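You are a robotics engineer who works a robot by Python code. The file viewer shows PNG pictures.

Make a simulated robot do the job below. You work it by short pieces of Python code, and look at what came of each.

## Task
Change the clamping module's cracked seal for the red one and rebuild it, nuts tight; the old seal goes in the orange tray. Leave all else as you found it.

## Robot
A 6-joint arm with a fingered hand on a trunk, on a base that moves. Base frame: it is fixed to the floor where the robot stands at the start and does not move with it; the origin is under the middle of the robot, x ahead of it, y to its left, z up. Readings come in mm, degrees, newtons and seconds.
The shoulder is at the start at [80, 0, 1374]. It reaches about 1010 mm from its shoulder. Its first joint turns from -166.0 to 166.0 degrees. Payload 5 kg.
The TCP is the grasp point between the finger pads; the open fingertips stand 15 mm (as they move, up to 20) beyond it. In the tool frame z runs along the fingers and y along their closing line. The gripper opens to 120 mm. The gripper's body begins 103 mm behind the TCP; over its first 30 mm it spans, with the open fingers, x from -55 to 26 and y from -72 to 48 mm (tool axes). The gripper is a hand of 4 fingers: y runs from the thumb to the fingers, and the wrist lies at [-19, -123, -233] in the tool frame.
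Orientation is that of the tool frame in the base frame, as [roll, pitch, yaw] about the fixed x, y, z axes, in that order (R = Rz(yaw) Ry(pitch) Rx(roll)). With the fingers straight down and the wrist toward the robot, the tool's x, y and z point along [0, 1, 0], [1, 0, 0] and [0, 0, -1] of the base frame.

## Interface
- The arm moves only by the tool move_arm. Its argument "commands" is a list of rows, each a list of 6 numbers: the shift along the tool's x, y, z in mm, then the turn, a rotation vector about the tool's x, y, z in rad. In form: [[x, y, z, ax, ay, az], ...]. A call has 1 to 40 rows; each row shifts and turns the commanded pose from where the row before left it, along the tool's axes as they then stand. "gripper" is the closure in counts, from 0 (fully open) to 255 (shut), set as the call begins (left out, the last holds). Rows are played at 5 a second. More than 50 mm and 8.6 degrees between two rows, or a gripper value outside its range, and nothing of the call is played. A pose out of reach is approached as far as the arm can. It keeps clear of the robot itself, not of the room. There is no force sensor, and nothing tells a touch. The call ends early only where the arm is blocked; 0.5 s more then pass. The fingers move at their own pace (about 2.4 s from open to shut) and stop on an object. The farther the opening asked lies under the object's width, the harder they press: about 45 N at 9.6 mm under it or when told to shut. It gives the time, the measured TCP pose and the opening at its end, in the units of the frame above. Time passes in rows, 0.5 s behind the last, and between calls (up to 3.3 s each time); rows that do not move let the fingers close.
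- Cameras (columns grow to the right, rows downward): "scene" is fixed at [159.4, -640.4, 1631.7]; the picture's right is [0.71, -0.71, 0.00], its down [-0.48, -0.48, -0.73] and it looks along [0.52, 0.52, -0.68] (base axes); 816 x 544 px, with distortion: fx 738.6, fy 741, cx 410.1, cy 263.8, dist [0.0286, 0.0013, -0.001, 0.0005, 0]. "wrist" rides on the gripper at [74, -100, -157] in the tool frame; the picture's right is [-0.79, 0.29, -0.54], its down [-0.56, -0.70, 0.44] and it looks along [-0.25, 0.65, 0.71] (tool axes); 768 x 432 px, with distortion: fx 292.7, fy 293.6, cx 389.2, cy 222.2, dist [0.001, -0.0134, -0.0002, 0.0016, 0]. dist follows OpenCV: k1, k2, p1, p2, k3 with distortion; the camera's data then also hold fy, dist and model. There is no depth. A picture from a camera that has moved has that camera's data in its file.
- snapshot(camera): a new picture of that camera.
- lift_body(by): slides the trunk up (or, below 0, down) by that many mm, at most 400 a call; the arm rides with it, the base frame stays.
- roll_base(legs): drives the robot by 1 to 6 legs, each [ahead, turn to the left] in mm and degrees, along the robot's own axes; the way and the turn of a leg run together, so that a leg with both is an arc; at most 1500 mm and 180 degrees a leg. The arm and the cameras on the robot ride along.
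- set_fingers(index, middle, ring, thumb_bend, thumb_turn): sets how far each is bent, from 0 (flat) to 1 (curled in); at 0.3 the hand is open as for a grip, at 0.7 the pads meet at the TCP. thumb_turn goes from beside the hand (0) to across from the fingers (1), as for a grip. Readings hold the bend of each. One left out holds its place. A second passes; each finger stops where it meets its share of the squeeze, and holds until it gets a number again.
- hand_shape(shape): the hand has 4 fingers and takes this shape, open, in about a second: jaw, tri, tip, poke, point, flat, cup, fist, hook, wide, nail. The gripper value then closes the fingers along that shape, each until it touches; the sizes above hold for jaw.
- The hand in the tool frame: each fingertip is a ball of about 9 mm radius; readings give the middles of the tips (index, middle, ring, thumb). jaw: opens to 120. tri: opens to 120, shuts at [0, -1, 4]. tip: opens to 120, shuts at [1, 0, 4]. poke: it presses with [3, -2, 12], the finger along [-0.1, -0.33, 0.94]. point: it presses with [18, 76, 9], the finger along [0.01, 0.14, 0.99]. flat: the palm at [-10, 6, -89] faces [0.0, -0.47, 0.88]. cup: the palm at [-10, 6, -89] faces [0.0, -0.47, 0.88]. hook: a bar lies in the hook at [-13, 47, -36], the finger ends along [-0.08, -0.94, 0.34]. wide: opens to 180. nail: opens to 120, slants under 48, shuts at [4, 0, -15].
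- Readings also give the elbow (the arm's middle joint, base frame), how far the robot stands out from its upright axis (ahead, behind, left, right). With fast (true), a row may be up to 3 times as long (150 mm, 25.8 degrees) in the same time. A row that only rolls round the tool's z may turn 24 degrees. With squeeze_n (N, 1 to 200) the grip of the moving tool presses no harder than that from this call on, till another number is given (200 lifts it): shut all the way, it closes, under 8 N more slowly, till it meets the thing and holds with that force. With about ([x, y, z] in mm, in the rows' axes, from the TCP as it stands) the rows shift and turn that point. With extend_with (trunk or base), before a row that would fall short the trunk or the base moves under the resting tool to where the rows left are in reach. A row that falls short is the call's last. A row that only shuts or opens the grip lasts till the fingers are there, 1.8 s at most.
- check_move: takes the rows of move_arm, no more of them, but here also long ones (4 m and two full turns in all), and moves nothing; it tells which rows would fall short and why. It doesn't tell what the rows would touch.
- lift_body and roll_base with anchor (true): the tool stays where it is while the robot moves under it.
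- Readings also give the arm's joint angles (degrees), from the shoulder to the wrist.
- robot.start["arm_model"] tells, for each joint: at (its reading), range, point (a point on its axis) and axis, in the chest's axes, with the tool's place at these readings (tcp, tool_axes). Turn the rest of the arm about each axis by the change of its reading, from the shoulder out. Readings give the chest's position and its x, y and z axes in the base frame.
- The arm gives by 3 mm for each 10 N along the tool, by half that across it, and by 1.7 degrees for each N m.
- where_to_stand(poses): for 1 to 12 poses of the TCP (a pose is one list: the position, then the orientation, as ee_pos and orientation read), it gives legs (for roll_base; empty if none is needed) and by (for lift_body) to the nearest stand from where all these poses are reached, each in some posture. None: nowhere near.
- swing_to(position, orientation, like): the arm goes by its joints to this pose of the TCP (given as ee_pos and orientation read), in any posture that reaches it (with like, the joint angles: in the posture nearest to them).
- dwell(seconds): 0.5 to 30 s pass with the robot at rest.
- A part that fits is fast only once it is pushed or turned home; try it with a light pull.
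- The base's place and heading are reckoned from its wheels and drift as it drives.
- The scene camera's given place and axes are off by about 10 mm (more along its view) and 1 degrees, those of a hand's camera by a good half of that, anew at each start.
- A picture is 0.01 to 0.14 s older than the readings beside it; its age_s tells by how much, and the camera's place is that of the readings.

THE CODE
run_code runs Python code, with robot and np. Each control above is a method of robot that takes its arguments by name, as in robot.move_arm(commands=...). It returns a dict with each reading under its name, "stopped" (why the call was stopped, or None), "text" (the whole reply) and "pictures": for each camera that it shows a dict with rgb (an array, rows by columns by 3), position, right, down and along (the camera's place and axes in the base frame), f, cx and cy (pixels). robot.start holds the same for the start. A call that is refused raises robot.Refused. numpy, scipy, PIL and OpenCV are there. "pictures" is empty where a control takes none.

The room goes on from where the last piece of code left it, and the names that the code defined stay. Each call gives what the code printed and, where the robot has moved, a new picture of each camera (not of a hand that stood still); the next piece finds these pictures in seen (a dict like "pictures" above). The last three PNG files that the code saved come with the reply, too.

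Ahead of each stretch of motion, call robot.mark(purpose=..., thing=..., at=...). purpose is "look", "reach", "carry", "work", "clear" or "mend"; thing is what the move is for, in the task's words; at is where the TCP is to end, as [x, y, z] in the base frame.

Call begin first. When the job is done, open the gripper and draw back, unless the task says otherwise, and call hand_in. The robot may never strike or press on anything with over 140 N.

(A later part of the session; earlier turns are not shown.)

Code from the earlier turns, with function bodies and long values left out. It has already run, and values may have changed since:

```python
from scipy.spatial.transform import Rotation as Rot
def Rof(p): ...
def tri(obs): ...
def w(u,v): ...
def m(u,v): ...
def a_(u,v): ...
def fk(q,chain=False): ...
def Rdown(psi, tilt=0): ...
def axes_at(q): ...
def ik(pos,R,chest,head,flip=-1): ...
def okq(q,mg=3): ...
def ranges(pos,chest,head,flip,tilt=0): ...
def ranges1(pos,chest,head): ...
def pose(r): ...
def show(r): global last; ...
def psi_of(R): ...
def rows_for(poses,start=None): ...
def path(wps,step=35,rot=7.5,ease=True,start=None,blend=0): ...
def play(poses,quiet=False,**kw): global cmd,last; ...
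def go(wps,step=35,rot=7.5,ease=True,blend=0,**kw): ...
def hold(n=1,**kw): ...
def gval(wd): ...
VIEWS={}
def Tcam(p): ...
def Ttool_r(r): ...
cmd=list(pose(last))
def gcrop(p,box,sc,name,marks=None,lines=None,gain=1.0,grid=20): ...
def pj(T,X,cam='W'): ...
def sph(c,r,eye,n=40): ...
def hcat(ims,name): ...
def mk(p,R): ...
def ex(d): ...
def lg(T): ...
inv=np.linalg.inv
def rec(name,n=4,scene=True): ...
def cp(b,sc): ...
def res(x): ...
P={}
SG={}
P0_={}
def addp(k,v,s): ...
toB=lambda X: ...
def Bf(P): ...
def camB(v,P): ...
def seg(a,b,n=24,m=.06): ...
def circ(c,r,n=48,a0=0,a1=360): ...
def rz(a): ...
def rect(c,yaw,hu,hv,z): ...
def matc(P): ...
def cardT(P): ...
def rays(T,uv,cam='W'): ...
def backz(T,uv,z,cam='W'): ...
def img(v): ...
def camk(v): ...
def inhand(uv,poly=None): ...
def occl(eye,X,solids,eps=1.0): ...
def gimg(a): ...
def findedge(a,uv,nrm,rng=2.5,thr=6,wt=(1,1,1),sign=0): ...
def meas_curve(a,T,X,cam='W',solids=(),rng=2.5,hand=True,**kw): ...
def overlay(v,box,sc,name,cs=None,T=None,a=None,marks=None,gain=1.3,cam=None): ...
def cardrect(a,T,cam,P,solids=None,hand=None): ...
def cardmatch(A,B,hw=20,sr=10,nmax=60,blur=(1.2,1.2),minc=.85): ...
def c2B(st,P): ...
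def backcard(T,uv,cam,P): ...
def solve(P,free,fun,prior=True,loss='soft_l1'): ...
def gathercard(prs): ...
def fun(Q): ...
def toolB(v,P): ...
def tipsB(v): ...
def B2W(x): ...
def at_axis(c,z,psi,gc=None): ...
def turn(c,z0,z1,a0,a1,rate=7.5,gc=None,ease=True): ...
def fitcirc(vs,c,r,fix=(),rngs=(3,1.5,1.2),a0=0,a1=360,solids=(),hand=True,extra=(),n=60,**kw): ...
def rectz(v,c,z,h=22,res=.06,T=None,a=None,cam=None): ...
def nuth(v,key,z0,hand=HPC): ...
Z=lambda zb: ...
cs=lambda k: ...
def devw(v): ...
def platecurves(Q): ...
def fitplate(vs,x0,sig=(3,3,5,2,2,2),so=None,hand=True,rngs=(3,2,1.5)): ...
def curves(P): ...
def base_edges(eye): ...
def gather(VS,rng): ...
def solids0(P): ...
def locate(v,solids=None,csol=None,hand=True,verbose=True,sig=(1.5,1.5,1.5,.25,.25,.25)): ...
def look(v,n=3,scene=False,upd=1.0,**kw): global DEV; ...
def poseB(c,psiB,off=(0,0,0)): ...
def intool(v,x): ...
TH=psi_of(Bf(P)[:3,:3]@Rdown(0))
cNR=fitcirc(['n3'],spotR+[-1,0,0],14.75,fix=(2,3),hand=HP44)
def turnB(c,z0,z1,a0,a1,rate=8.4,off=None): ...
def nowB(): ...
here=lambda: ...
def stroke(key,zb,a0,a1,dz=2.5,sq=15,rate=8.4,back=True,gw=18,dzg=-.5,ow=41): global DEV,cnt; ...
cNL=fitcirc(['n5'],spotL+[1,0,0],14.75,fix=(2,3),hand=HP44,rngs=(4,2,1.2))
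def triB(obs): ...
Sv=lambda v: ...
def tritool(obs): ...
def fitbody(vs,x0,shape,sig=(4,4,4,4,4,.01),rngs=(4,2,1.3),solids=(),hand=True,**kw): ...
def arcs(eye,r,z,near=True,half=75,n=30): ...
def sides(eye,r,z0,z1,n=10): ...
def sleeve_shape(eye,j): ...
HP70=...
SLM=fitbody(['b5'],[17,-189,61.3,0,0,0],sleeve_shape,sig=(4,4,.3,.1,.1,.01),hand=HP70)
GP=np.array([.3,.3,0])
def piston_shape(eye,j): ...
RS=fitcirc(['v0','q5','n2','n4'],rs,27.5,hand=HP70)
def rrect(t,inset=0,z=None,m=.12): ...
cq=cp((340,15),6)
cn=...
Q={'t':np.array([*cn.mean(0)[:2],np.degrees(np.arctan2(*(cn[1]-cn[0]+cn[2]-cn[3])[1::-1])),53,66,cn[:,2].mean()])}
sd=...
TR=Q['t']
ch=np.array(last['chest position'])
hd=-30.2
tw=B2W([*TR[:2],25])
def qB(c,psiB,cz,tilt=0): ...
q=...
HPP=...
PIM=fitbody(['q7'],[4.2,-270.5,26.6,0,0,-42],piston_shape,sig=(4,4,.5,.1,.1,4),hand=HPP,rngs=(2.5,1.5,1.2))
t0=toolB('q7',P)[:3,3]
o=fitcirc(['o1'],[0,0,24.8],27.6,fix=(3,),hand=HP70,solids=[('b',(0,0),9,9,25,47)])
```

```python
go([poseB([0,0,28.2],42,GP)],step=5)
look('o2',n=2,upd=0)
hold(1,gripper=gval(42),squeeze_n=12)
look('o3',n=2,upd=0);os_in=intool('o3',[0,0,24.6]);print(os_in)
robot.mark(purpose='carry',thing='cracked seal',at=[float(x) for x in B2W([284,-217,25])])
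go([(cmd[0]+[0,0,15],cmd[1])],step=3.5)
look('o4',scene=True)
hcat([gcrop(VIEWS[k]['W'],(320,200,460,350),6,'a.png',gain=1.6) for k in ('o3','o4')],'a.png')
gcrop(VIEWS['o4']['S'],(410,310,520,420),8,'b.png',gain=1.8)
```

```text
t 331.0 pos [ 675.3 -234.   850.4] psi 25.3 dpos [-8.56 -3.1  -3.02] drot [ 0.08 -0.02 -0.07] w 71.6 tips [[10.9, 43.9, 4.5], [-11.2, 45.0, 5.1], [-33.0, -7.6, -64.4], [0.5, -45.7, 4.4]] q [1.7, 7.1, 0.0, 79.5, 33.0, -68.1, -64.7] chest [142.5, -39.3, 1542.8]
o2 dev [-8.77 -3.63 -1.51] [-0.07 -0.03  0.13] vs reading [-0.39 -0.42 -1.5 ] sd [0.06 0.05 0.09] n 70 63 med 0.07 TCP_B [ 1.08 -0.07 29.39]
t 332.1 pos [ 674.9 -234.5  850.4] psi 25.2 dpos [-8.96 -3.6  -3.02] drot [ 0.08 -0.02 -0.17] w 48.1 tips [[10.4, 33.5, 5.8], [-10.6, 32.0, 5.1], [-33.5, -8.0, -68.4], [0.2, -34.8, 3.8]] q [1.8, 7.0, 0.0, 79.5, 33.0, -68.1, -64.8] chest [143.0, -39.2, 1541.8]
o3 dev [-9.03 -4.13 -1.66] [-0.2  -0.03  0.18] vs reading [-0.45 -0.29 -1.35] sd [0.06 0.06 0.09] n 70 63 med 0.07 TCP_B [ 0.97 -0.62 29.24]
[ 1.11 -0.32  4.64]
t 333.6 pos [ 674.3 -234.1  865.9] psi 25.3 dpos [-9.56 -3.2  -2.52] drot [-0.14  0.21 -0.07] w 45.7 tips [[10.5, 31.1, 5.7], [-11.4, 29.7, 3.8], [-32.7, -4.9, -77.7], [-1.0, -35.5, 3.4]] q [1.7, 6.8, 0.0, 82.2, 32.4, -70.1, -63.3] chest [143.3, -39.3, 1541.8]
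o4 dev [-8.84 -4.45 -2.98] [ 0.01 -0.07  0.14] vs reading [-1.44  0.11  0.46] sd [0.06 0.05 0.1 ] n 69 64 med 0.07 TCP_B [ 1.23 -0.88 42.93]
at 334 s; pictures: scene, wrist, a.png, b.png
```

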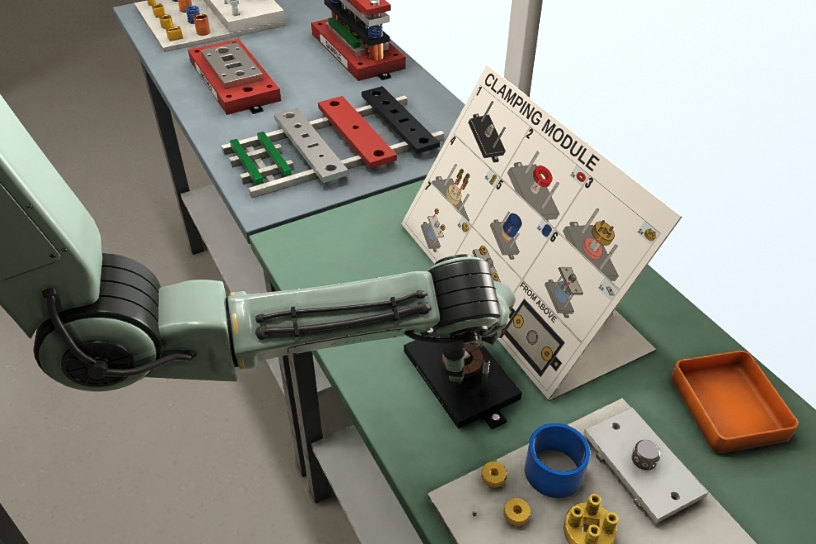

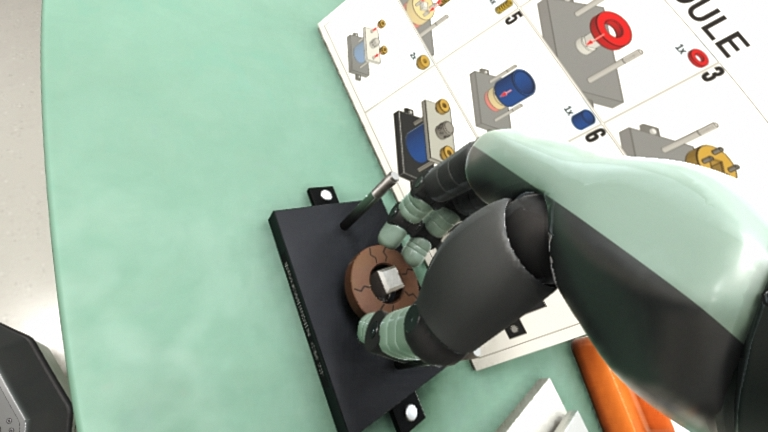

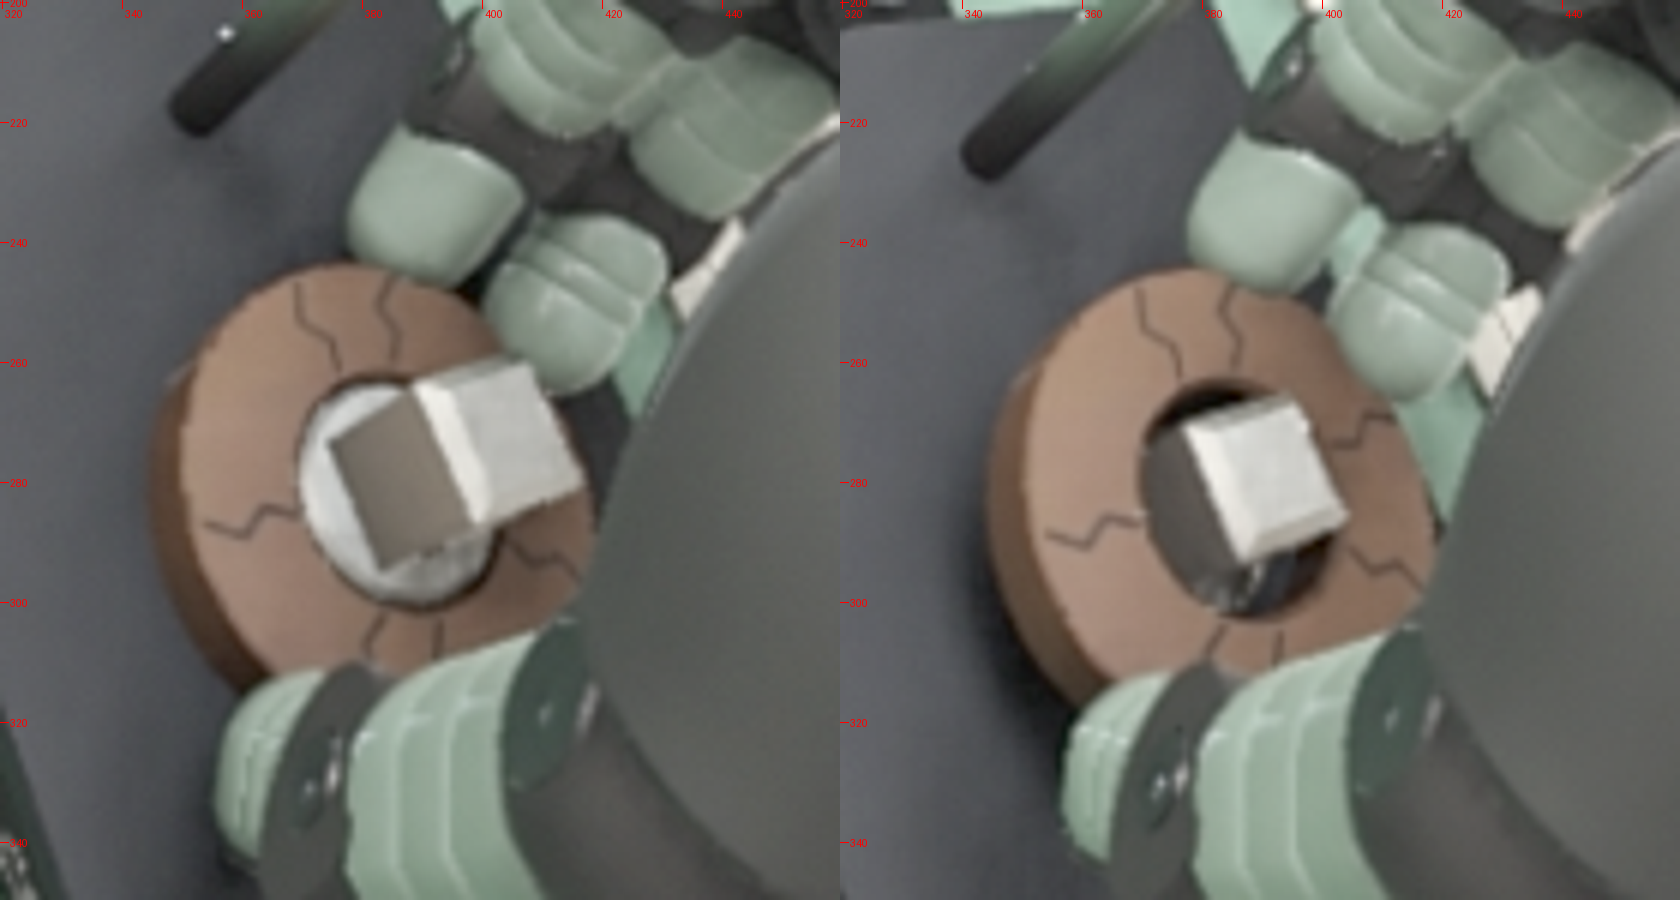

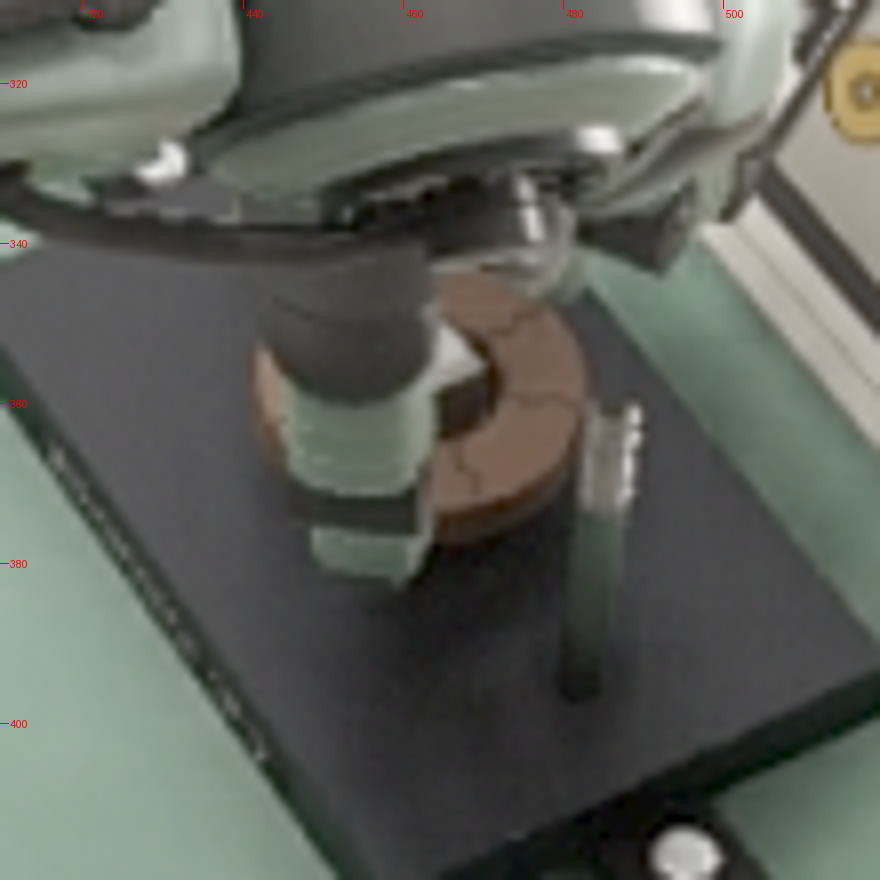

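```python
os_in=np.array([1.0,-.5,5.0])
go([(*poseB([0,0,62],42,os_in),6),(*poseB([0,0,96],42,os_in),14),(*poseB([3,-14,112],40,os_in),20),poseB([45,-170,108],30,os_in),poseB([110,-232,88],28,os_in)],step=32,blend=.7,squeeze_n=7)
look('o5',scene=True)
hcat([gcrop(VIEWS[k]['W'],(320,200,460,350),6,'a.png',gain=1.6) for k in ('o4','o5')],'a.png')
def tiltB(psiB,lean,toward=-17):
    ax=np.array([np.sin(np.radians(toward)),-np.cos(np.radians(toward)),0])
    return Rot.from_rotvec(ax*np.radians(lean)).as_matrix()@Rdown(psiB)
for cz in (1300,1260,1220):
  for ps in (25,30,35):
    for lean in (6,10,14):
        R=Bf(P)[:3,:3]@tiltB(ps,lean);qs=[ik(B2W(c),R,np.r_[ch[:2],cz],hd) for c in ([284,-217,28],[284,-217,62],[110,-232,92])]
        print(cz,ps,lean,[None if q is None else (int(q[3]),int(q[5])) for q in qs],end=' | ')
    print()
print(tiltB(30,10)[:,2])
```

```text
t 337.4 pos [ 712.7 -489.   915.2] psi 11.7 dpos [-9.99 -4.63 -3.21] drot [0.13 0.27 0.33] w 42.0 tips [[11.9, 29.7, 4.9], [-11.4, 29.7, 3.8], [-33.0, -8.8, -65.2], [0.2, -31.2, 3.1]] q [19.5, 34.7, 0.0, 48.1, 34.8, -67.6, -70.5] chest [141.9, -40.3, 1542.3]
o5 dev [-10.36  -3.95  -2.2 ] [ 0.18  0.3  -0.32] vs reading [ 0.74 -0.23 -1.01] sd [0.06 0.2  0.19] n 85 72 med 0.05 TCP_B [ 109.31 -232.61   93.78]
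1300 25 6 [(26, -59), (35, -65), (89, -94)] | 1300 25 10 [(37, -60), (43, -65), (92, -91)] | 1300 25 14 [(43, -59), (49, -63), (94, -88)] | 
1300 30 6 [None, (27, -64), (86, -96)] | 1300 30 10 [(30, -60), (38, -65), (90, -93)] | 1300 30 14 [(39, -60), (45, -65), (92, -90)] | 
1300 35 6 [None, None, (84, -98)] | 1300 35 10 [None, (31, -65), (87, -95)] | 1300 35 14 [(32, -61), (40, -66), (90, -92)] | 
1260 25 6 [(36, -66), (41, -71), (91, -99)] | 1260 25 10 [(44, -66), (48, -70), (94, -96)] | 1260 25 14 [(50, -64), (54, -68), (97, -93)] | 
1260 30 6 [(28, -65), (35, -71), (89, -100)] | 1260 30 10 [(39, -66), (44, -71), (92, -97)] | 1260 30 14 [(46, -65), (50, -70), (95, -95)] | 
1260 35 6 [None, (26, -70), (86, -102)] | 1260 35 10 [(32, -66), (38, -71), (90, -99)] | 1260 35 14 [(41, -67), (46, -71), (93, -97)] | 
1220 25 6 [(42, -71), (45, -75), (93, -103)] | 1220 25 10 [(49, -71), (52, -74), (96, -100)] | 1220 25 14 [(54, -69), (57, -73), (99, -97)] | 
1220 30 6 [(36, -71), (40, -76), (91, -104)] | 1220 30 10 [(44, -71), (48, -75), (94, -101)] | 1220 30 14 [(51, -70), (54, -74), (97, -99)] | 
1220 35 6 [(28, -71), (33, -75), (88, -106)] | 1220 35 10 [(39, -72), (43, -76), (91, -103)] | 1220 35 14 [(46, -71), (50, -75), (94, -100)] | 
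[ 0.17 -0.05 -0.98]
at 337 s; pictures: scene, wrist, a.png
```

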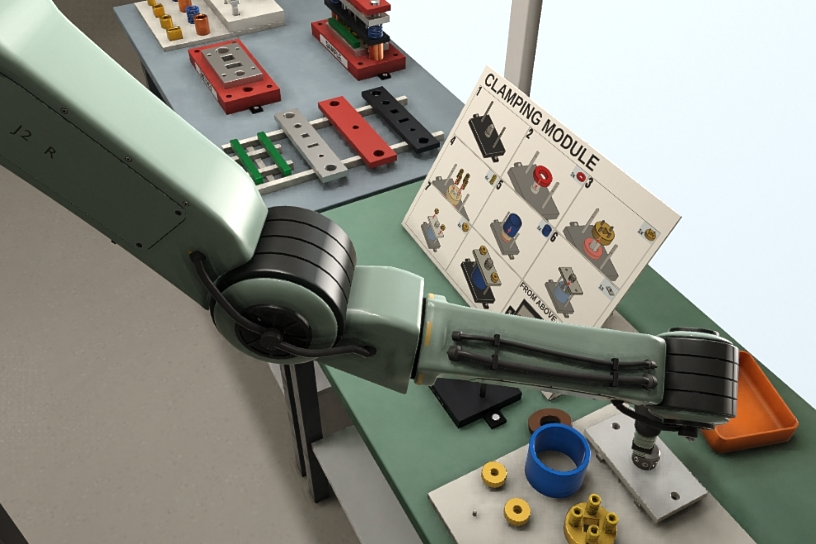

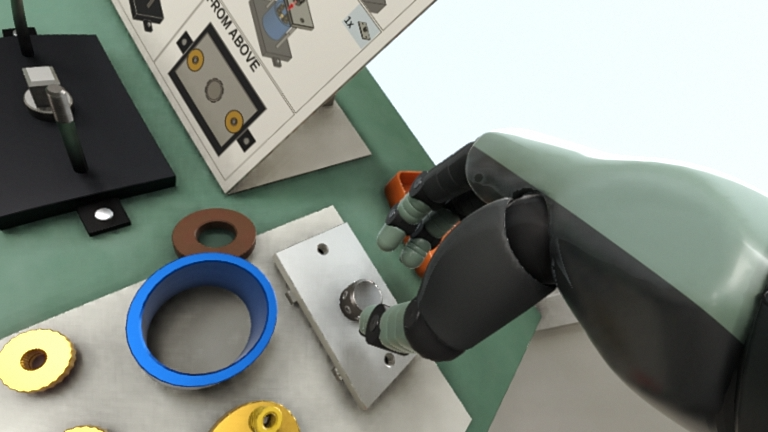

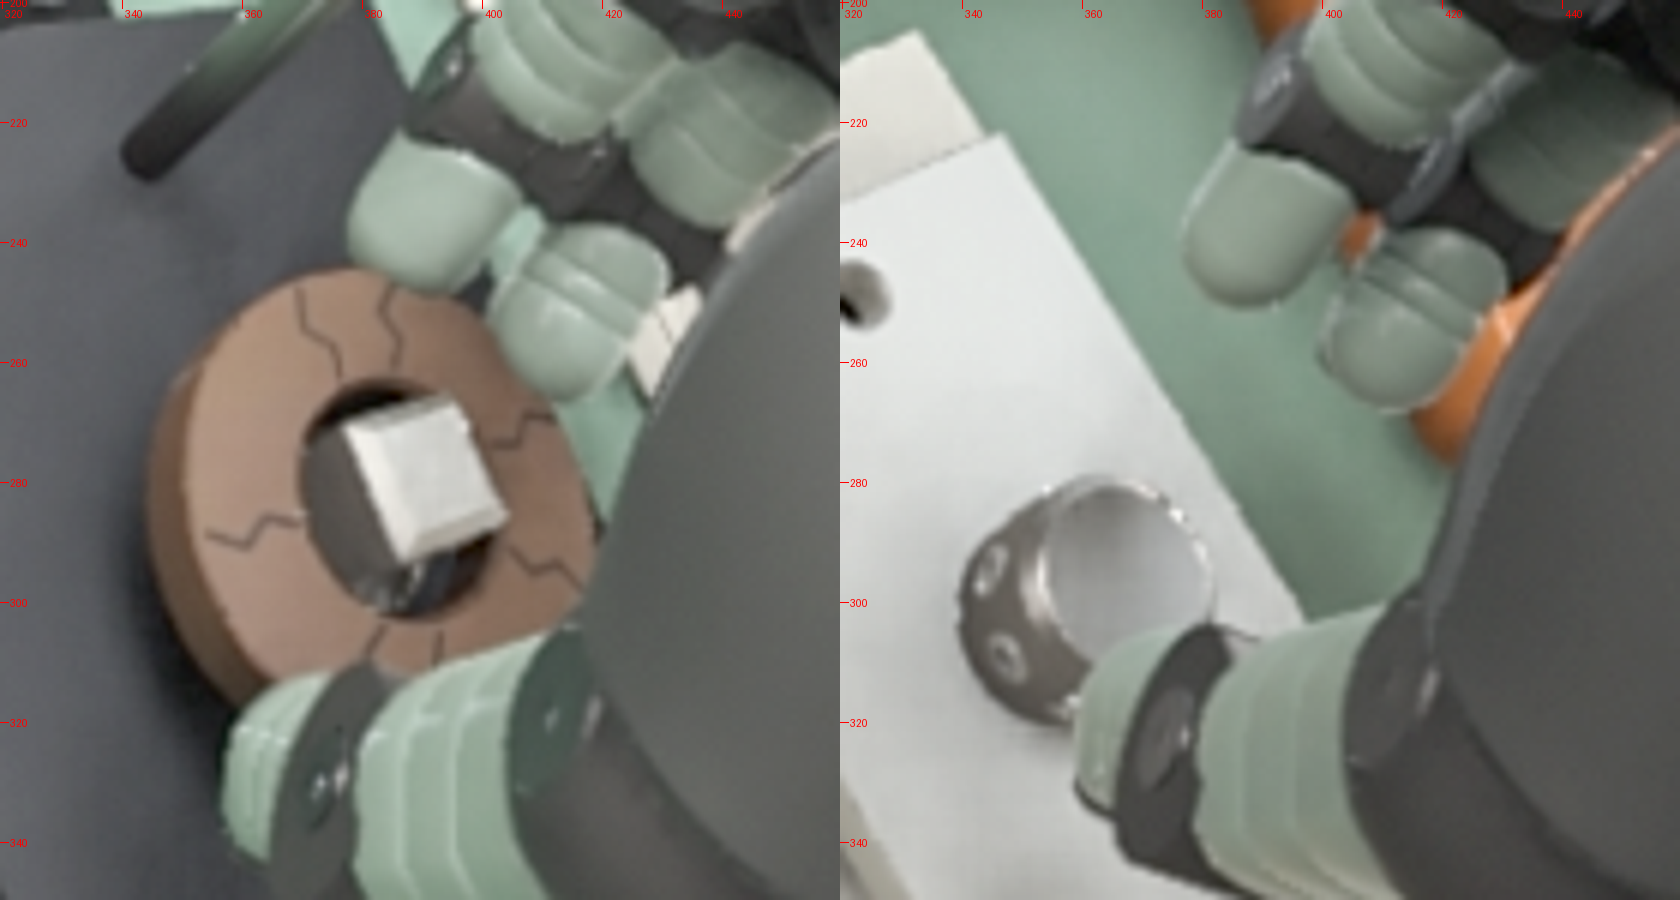

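```python
rec('o5b',n=6);VIEWS['o5']['W']=VIEWS['o5b']['W'];VIEWS['o5']['S']=VIEWS['o5b']['S']
def seal_shape(eye,j): return [circ([0,0,0],27.6,60),circ([0,0,0],13.4,30),arcs(eye,27.6,-10,half=70),arcs(eye,13.2,-10,near=False,half=40,n=10)]
g,e=triB([('o5',(215.5,231.5)),('S',(549,420))]);print(g,e)
so=[('c',SLM[:2],37,10,63)]
OS=fitbody(['o5',Sv('o5')],[*g,0,0,0],seal_shape,sig=(5,5,5,10,10,.01),rngs=(4,3,2,1.3),solids=so);print(OS,fitbody.info)
im1=overlay('o5',(150,180,290,300),7,'a.png',cs=fitbody.cs(0),gain=1.6)
im2=overlay('S',(510,385,590,455),12,'a.png',cs=fitbody.cs(1),a=VIEWS['o5']['S']['rgb'],gain=1.6)
hcat([im1,im2],'a.png')
print('sleeve',fitbody(['o5',Sv('o5')],SLM,sleeve_shape,sig=(4,4,1,.5,.5,.01),hand=HP70),SLM)
print('piston',fitbody([Sv('o5')],PIM,piston_shape,sig=(4,4,.1,.1,.1,4),rngs=(2,1.5,1.2)),PIM)
print('mat left edge v at seal',matc(P))
gcrop(VIEWS['o5']['S'],(420,380,720,544),5,'b.png')
```

```text
[  52.15 -130.62   20.15] [0.07, 0.07]
[  50.93 -134.82   17.76   23.6   -12.63   -0.  ] ([19, 13, 11, 1, 15, 9, 11, 3], 0.32, array([0.14, 0.17, 0.34, 1.09, 0.7 , 0.01]))
sleeve [  16.28 -189.07   61.74   -0.14   -0.03   -0.  ] [  16.83 -188.84   60.59   -0.27   -0.14   -0.  ]
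piston [   4.74 -270.56   26.63   -0.18    0.12  -40.66] [   4.27 -270.98   26.64   -0.01    0.09  -40.24]
mat left edge v at seal [[-133.84 -140.62   10.56]
 [-135.47 -389.39   10.56]
 [ 163.25 -391.35   10.56]
 [ 164.88 -142.58   10.56]]
at 337 s; pictures: a.png, b.png
```

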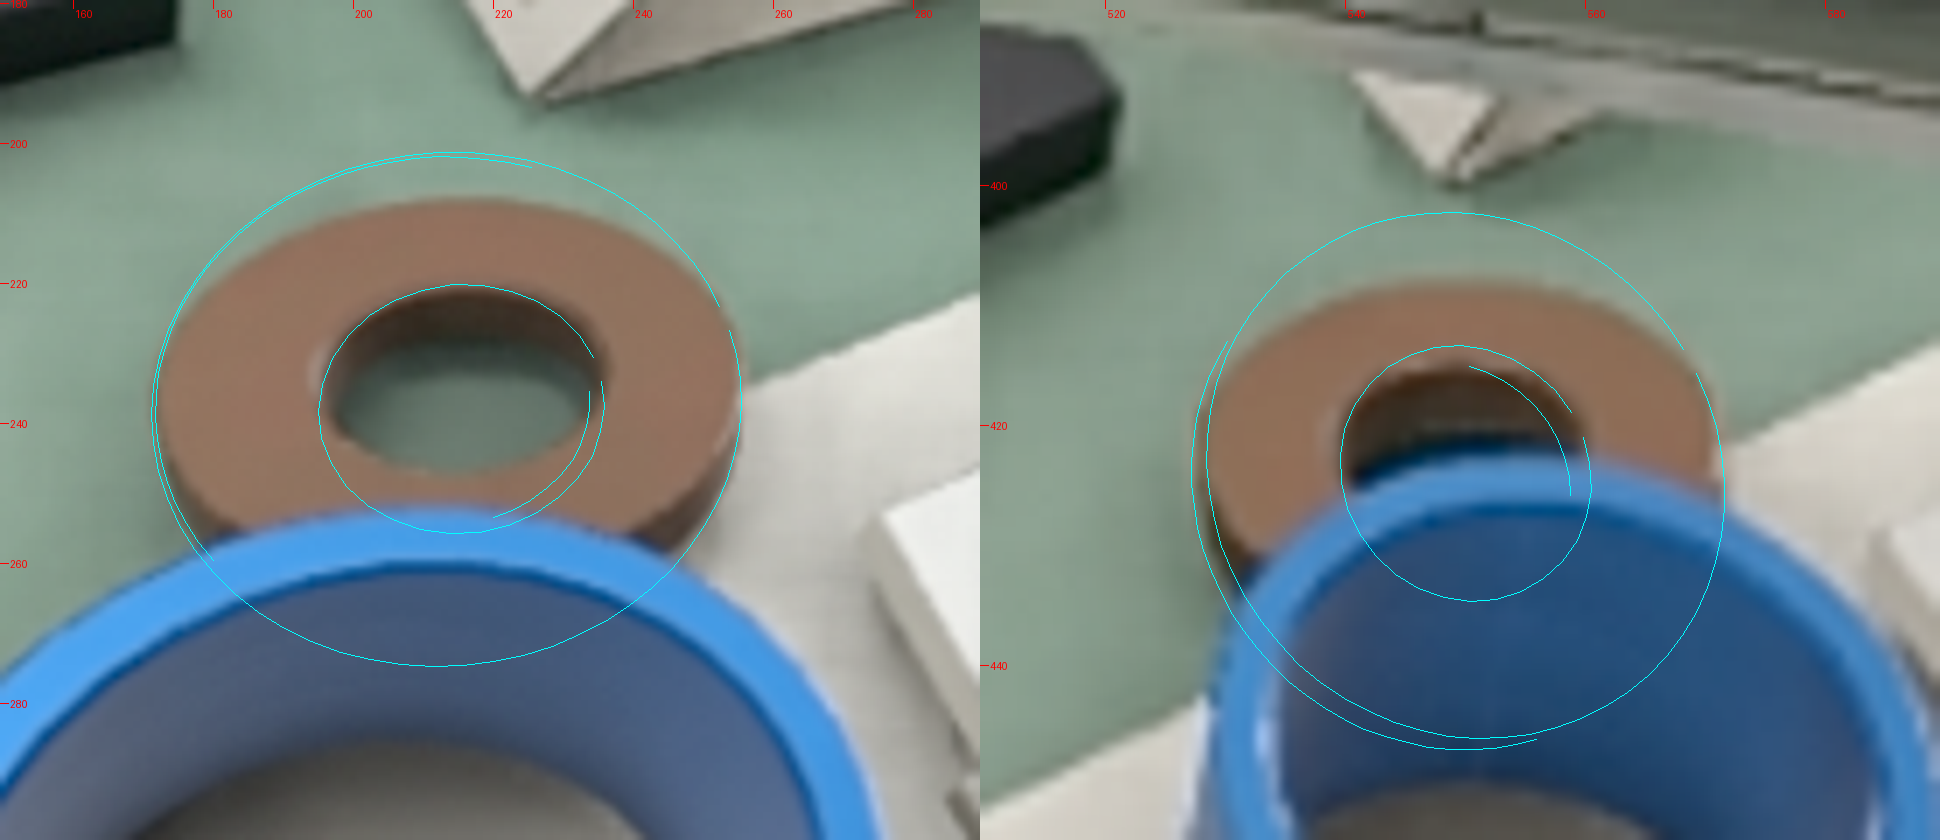

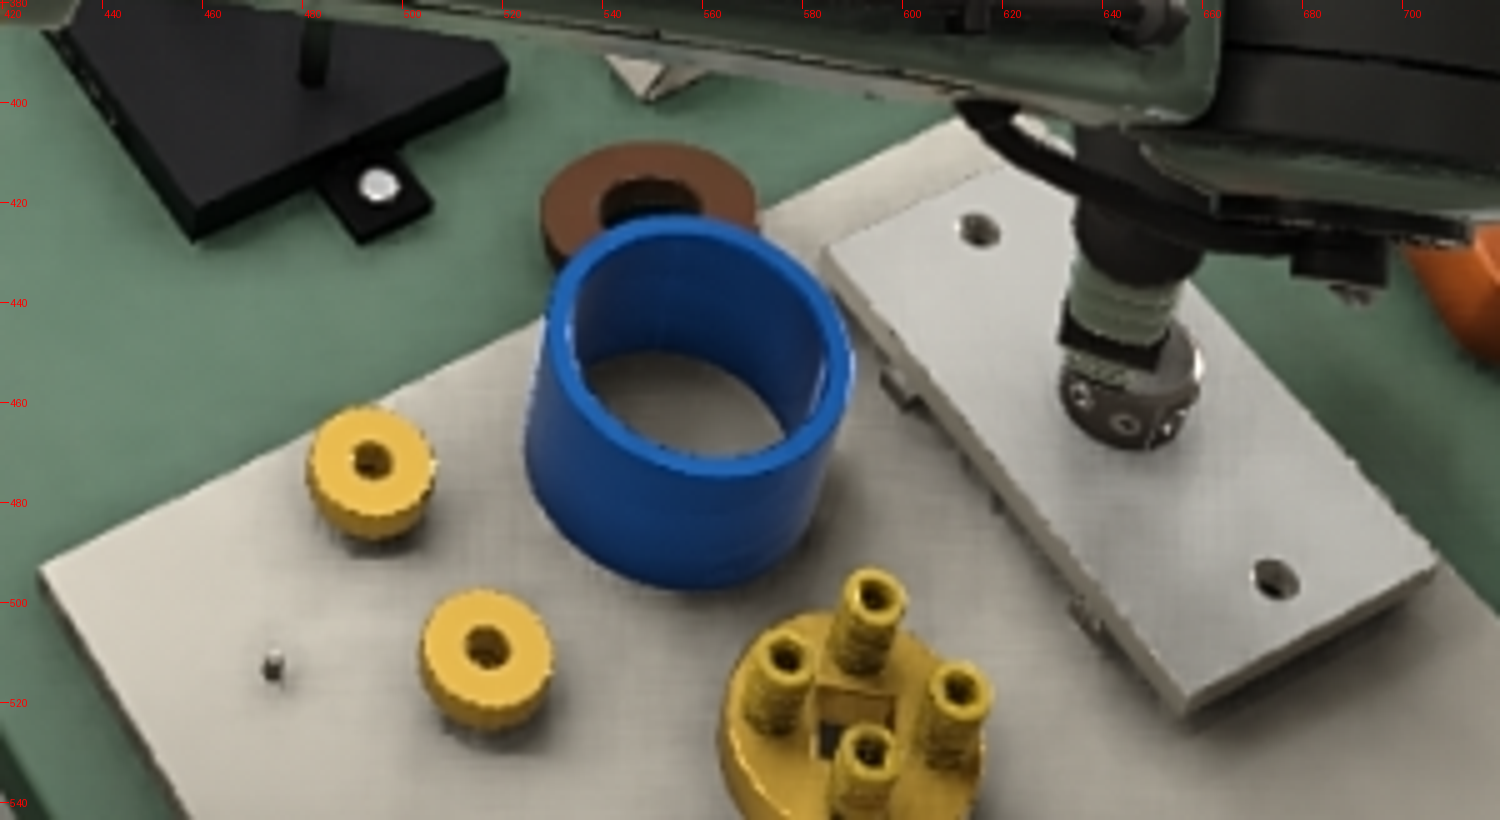

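```python
OS=fitbody(['o5',Sv('o5')],[52,-131,19,-16,0,0],lambda e,j:seal_shape(e,j)[:2],sig=(5,5,5,6,6,.01),rngs=(3,2,1.3),solids=so);print('old seal',OS,fitbody.info)
im1=overlay('o5',(150,180,290,300),6,'a.png',cs=fitbody.cs(0),gain=1.6)
HPS=np.array([[376,236],[386,212],[405,165],[470,125],[520,118],[770,160],[770,440],[640,440],[545,300],[470,380],[400,385],[346,362],[352,320],[376,306],[410,300],[417,272],[412,269],[402,264],[397,252],[380,247]],np.float32)
ims=[im1]
for v,z in (('o2',24.5),('o3',24.5),('o4',38)):
    o=fitbody([v],[0,0,z,0,0,0],lambda e,j:seal_shape(e,j)[:3],sig=(3,3,3,6,6,.01),rngs=(2.5,1.5,1.2),solids=[('b',(0,0),9,9,25,47)],hand=HPS)
    Tt=inv(toolB(v,P))@ex(o);print(v,o,fitbody.info,'in tool',Tt[:3,3],'normal',Tt[:3,2],VIEWS[v]['r']['fingertips'])
    if v=='o4': ims.append(overlay(v,(330,220,440,340),6,'a.png',cs=fitbody.cs(0),gain=1.6))
hcat(ims,'a.png')
# fingertip shapes from the side
hcat([gcrop(VIEWS['p3']['S'],(430,295,500,345),12,'b.png',gain=1.7),gcrop(VIEWS['b3']['S'],(410,305,470,365),10,'b.png',gain=1.7)],'b.png')
```

```text
old seal [  52.68 -131.2    17.56  -18.38    0.41   -0.  ] ([42, 30, 38, 16], 0.18, array([0.14, 0.16, 0.4 , 0.28, 0.28, 0.01]))
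o2 [ 2.18  0.95 21.81  0.2  -2.    0.  ] ([22, 13, 6], 0.14, array([0.36, 0.1 , 0.51, 0.6 , 0.65, 0.01])) in tool [0.03 1.5  7.58] normal [ 0.02 -0.03 -1.  ] [[10.9, 43.9, 4.5], [-11.2, 45.0, 5.1], [-33.0, -7.6, -64.4], [0.5, -45.7, 4.4]]
o3 [ 2.1   0.8  21.81  0.09 -2.37  0.  ] ([23, 13, 6], 0.23, array([0.36, 0.1 , 0.52, 0.6 , 0.63, 0.01])) in tool [0.32 1.76 7.44] normal [ 0.03 -0.03 -1.  ] [[10.4, 33.5, 5.8], [-10.6, 32.0, 5.1], [-33.5, -8.0, -68.4], [0.2, -34.8, 3.8]]
o4 [ 1.4  -0.63 36.26  1.99 -1.34 -0.  ] ([24, 18, 15], 0.2, array([0.37, 0.12, 0.55, 0.6 , 0.41, 0.01])) in tool [0.08 0.29 6.67] normal [-0.01 -0.04 -1.  ] [[10.5, 31.1, 5.7], [-11.4, 29.7, 3.8], [-32.7, -4.9, -77.7], [-1.0, -35.5, 3.4]]
at 337 s; pictures: a.png, b.png
```

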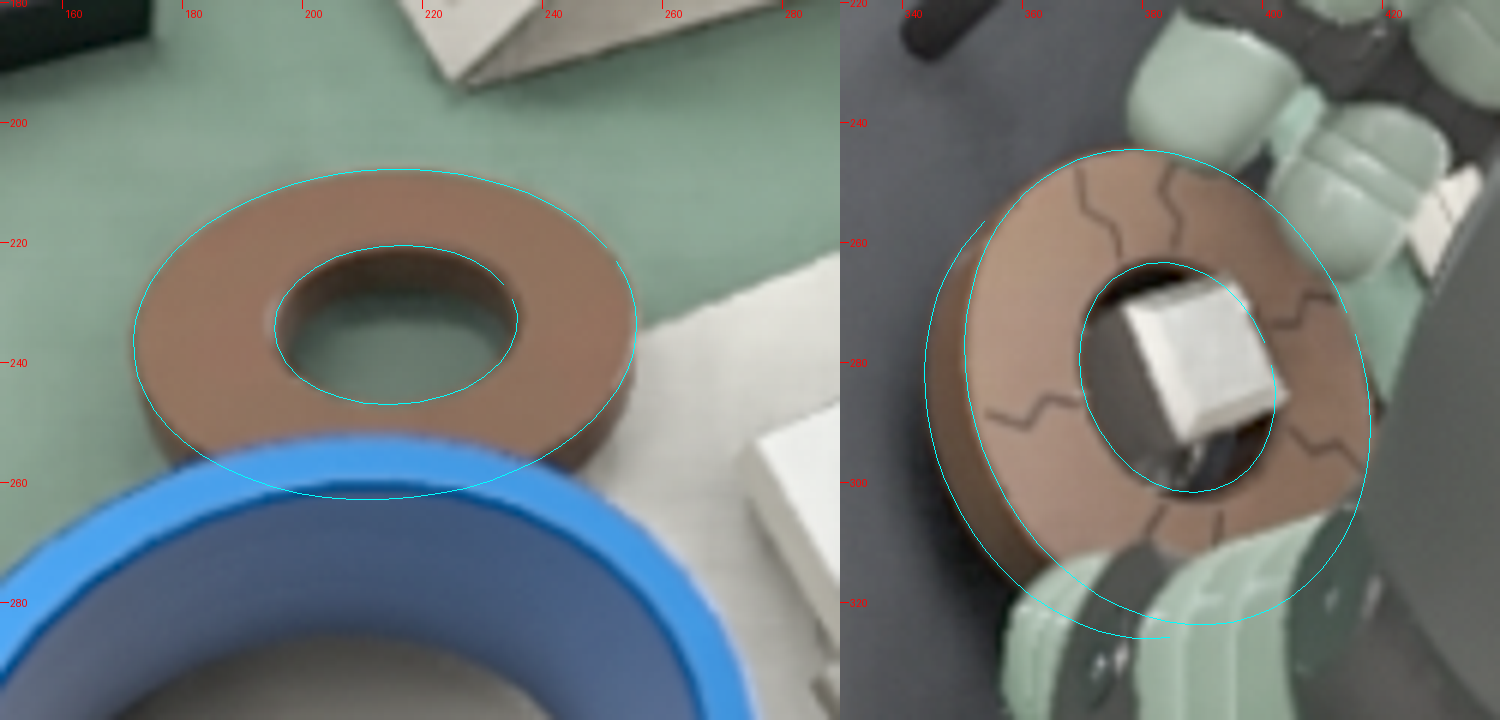

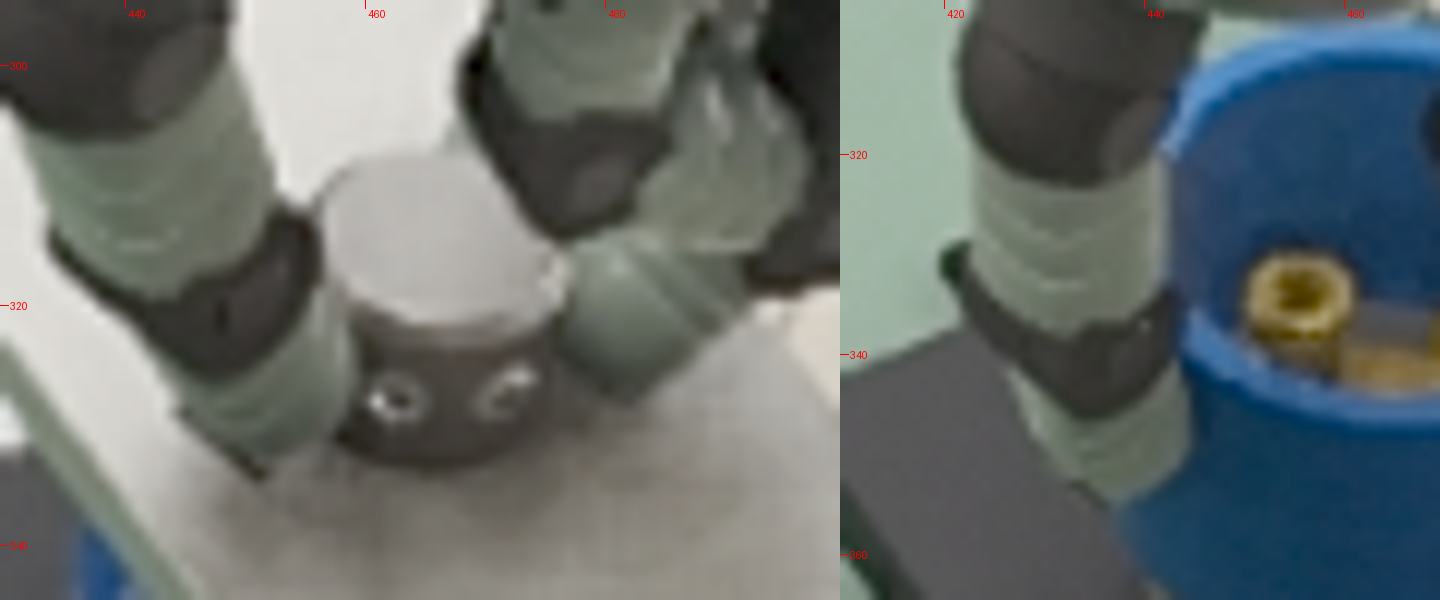

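```python
robot.mark(purpose='reach',thing='red seal',at=[float(x) for x in B2W([*RS[:2],25])])
go([poseB([30,-310,90],12),(*poseB([RS[0]+4,RS[1]+2,72],0,GP),25),(*poseB([*RS[:2],38],0,GP),13)],blend=.6,gripper=gval(70))
SOL=[('b',(113,-237),42,72,18,30),('c',(0,0),14,15,47),('c',cNL,17,10,27),('c',cNR,17,10,27),('c',(0,53.6),6,15,88),('c',(0,-53.6),6,15,88),('c',SLM[:2],38,10,63),('c',PIM[:2],31,10,52),('c',OS[:2],30,0,28),('c',RS[:2],30,10,22)]
EXTRA={'sl':circ([16.5,-189,61.3],35.5,40),'nl':circ(cNL,14.75,20),'nr':circ(cNR,14.75,20)}
_S=SOL;SOL=[s_ for s_ in SOL]
look('r0',n=4,hand=HP70)
EXTRA={}
o=fitcirc(['r0'],[*RS[:2],20.4],27.6,fix=(2,3),hand=HP70,extra=[(13.4,0)]);print(o,fitcirc.info,RS)
overlay('r0',(0,0,560,432),2.6,'a.png',cs=list(curves(P).values())+[circ(o,27.6),circ(o,13.4)])
```

```text
t 339.7 pos [ 540.2 -560.6  859.1] psi -16.7 dpos [-9.34 -4.91 -3.69] drot [ 0.08  0.23 -0.07] w 68.0 tips [[12.6, 44.1, 4.9], [-11.8, 43.8, 5.0], [-33.0, -8.8, -65.2], [-0.5, -44.0, 2.9]] q [35.8, 20.0, 0.0, 63.0, 31.1, -61.0, -59.4] chest [142.7, -38.8, 1542.9]
r0 dev [-8.83 -3.57 -2.97] [ 0.24  0.27 -0.1 ] vs reading [ 1.43  0.11 -0.72] sd [0.07 0.1  0.14] n 0 80 med 0.21 TCP_B [ -34.78 -349.67   37.23]
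[ -36.07 -350.56   20.4    27.6 ] (63, 0.16, array([0.06, 0.05, 0.  , 0.  ])) [ -35.84 -350.17   20.22   27.6 ]
at 340 s; pictures: scene, wrist, a.png
```

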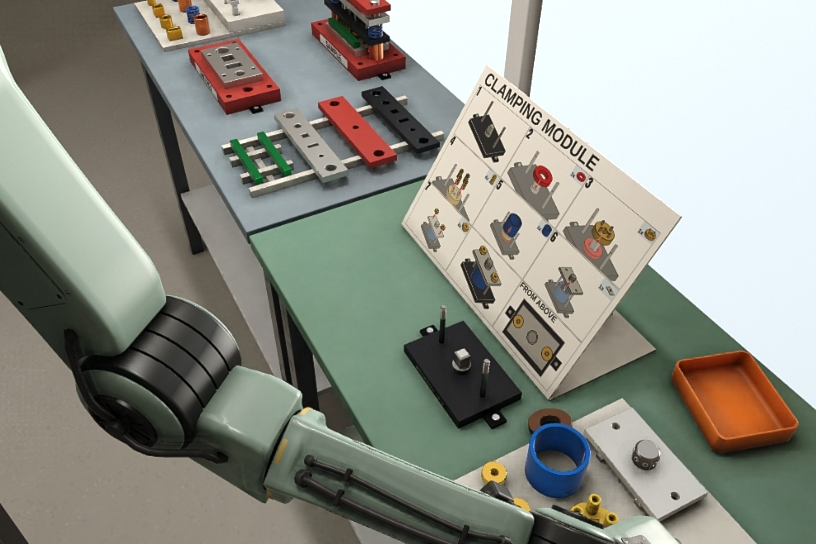

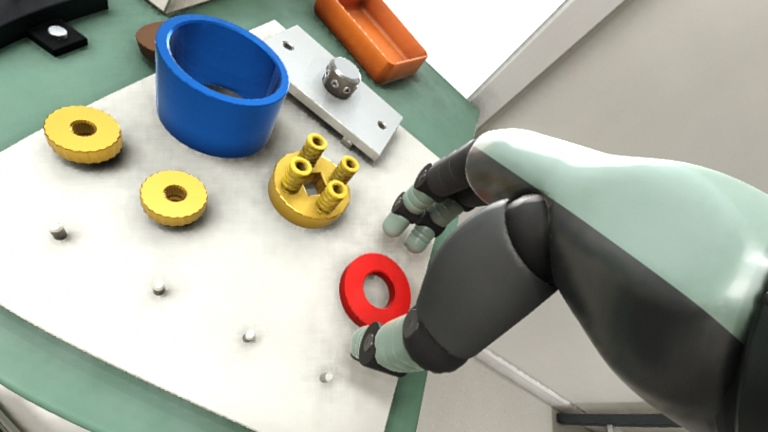

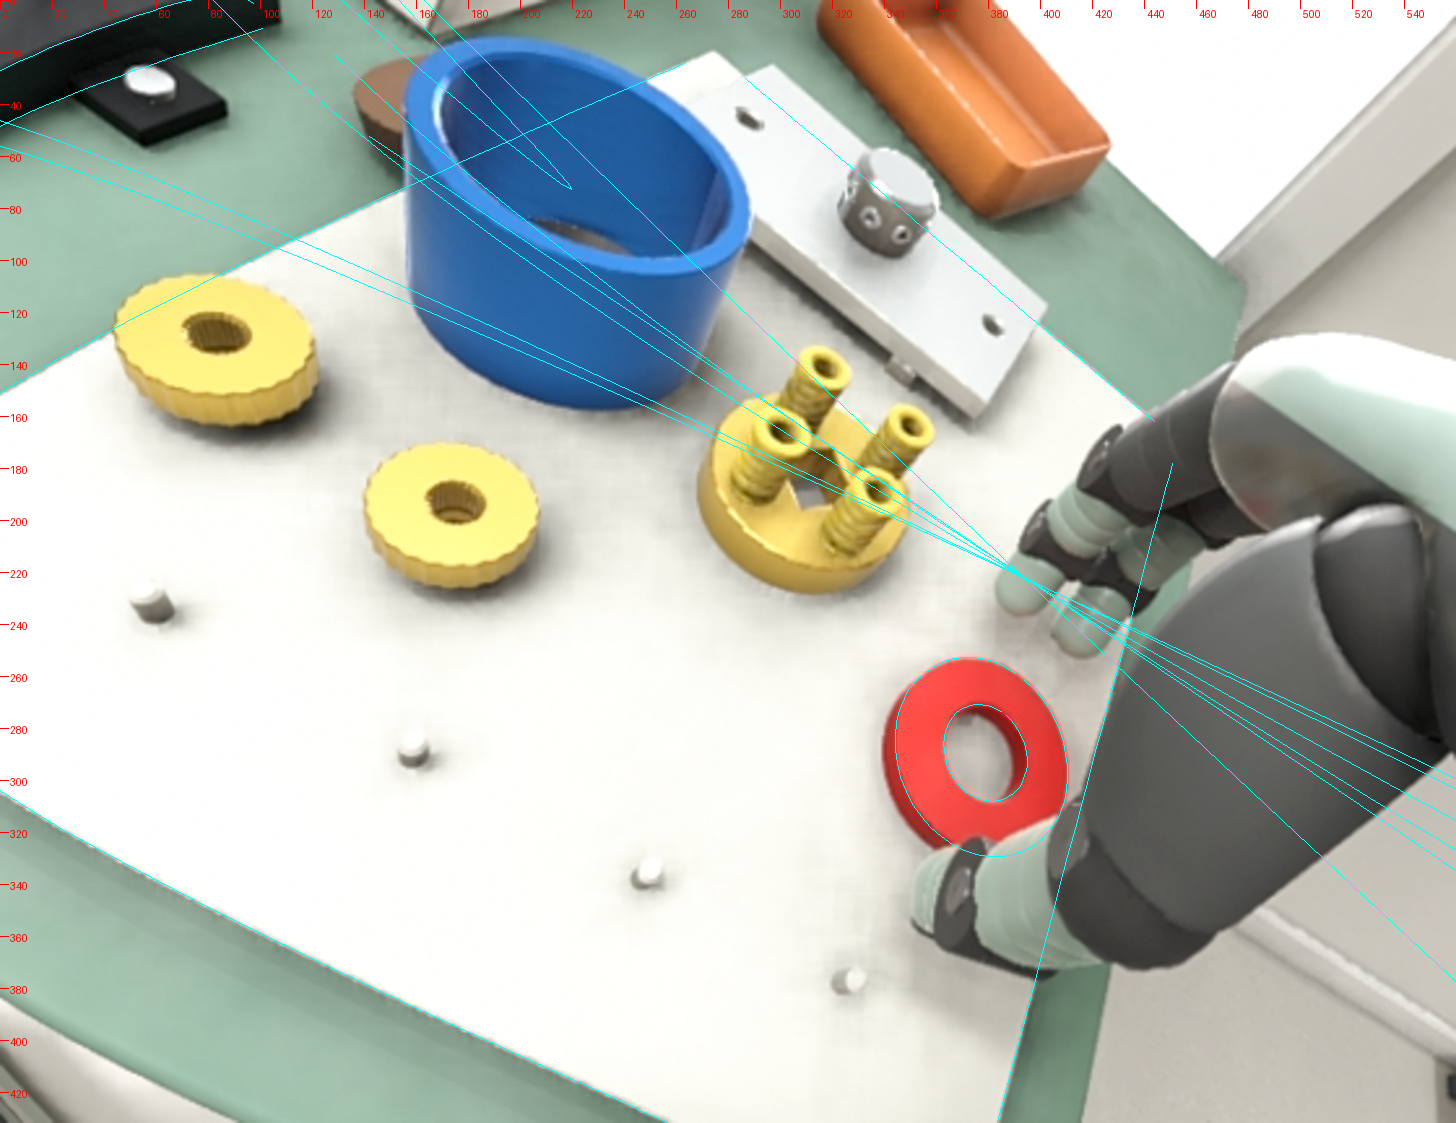

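```python
RS[:2]=(RS[:2]+o[:2])/2
GR=np.array([0.3,0,0])
go([(*poseB([*RS[:2],27],0,GR),6),(*poseB([*RS[:2],22.4],0,GR),3)])
look('r1',n=2,upd=0,hand=HP70)
hold(1,gripper=255,squeeze_n=12)
look('r2',n=3,upd=0,hand=HP70)
robot.mark(purpose='carry',thing='red seal',at=[float(x) for x in B2W([0,0,30])])
go([(cmd[0]+[0,0,10],cmd[1])],step=4)
look('r3',n=3,hand=HP70)
r=robot.dwell(seconds=4);last=r;print(r['width'],r['fingertips'])
look('r4',n=3,hand=HP70)
def sealtool(v,x0=(0,0,5.3),solids=(),sig=(3,3,.7,6,6,.01)):
    T=toolB(v,P);o=fitbody([v],[*(T@np.r_[x0,1])[:3],0,0,0],seal_shape,sig=sig,rngs=(2.5,1.5,1.2),solids=solids,hand=HPS)
    Tt=inv(T)@ex(o);print(v,o,fitbody.info[1],'in tool',Tt[:3,3],'normal',Tt[:3,2]);return o,Tt
for v in ('r1','r2','r3','r4'): sealtool(v)
hcat([gcrop(VIEWS[k]['W'],(335,220,435,335),5.5,'a.png',gain=1.2) for k in ('r2','r3','r4')],'a.png')
```

```text
t 340.9 pos [ 538.9 -560.5  847.1] psi -16.6 dpos [-9.21 -4.2  -0.87] drot [-0.27  0.12  0.03] w 68.1 tips [[12.6, 44.1, 4.9], [-12.2, 43.5, 4.3], [-33.0, -8.8, -65.2], [-0.5, -44.0, 2.9]] q [35.9, 20.5, 0.0, 59.9, 32.1, -58.7, -61.2] chest [142.6, -38.4, 1543.0]
r1 dev [-8.22 -2.87 -0.99] [-0.08 -0.25 -0.04] vs reading [1.56 0.56 0.13] sd [0.65 0.12 0.71] n 0 24 med 0.05 TCP_B [ -35.58 -349.82   24.38]
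t 341.8 pos [ 537.4 -559.3  847.3] psi -16.7 dpos [-10.71  -3.    -0.67] drot [-0.17  0.09 -0.07] w 55.3 tips [[11.0, 36.9, 5.3], [-12.0, 33.9, 4.0], [-33.0, -8.8, -65.2], [0.3, -38.3, 3.8]] q [36.0, 20.4, 0.0, 60.0, 32.2, -58.7, -61.3] chest [142.5, -38.4, 1542.9]
r2 dev [-9.78 -2.39  0.25] [-0.05 -0.15  0.15] vs reading [ 0.85  0.71 -0.92] sd [0.45 1.15 0.38] n 0 18 med 0.06 TCP_B [ -37.22 -349.81   25.62]
t 343.1 pos [ 538.8 -559.2  855.3] psi -16.7 dpos [-9.31 -2.9  -2.67] drot [-0.17  0.09 -0.07] w 46.6 tips [[11.1, 31.0, 5.0], [-11.6, 31.3, 3.4], [-32.6, -9.0, -73.0], [-0.1, -35.5, 4.2]] q [35.9, 19.9, 0.0, 62.3, 31.6, -60.2, -60.1] chest [142.9, -39.1, 1542.9]
r3 dev [-8.36 -1.92 -2.42] [0.1  0.04 0.01] vs reading [ 1.21  0.63 -0.24] sd [0.18 0.1  0.19] n 0 44 med 0.09 TCP_B [ -35.99 -348.95   32.95]
46.2 [[11.1, 31.0, 5.0], [-11.6, 32.4, 4.6], [-33.5, -5.2, -78.3], [-1.2, -35.2, 2.8]]
r4 dev [-8.41 -2.11 -1.81] [0.12 0.05 0.03] vs reading [ 2.02  1.58 -0.85] sd [0.18 0.1  0.19] n 0 44 med 0.07 TCP_B [ -35.99 -349.15   33.55]
r1 [ -34.06 -351.7    17.01   -1.57   -0.37    0.  ] 0.22 in tool [-1.85  1.51  7.37] normal [ 0.02 -0.01 -1.  ]
r2 [ -35.16 -350.99   18.12   -1.66   -0.17    0.  ] 0.23 in tool [-1.15  2.06  7.51] normal [ 0.03 -0.   -1.  ]
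r3 [ -34.34 -350.52   25.53   -0.06   -1.64    0.  ] 0.24 in tool [-1.57  1.66  7.42] normal [ 0.   -0.03 -1.  ]
r4 [ -34.08 -351.04   26.16    0.7    -1.24    0.  ] 0.21 in tool [-1.9   1.93  7.39] normal [-0.01 -0.02 -1.  ]
at 347 s; pictures: scene, wrist, a.png
```

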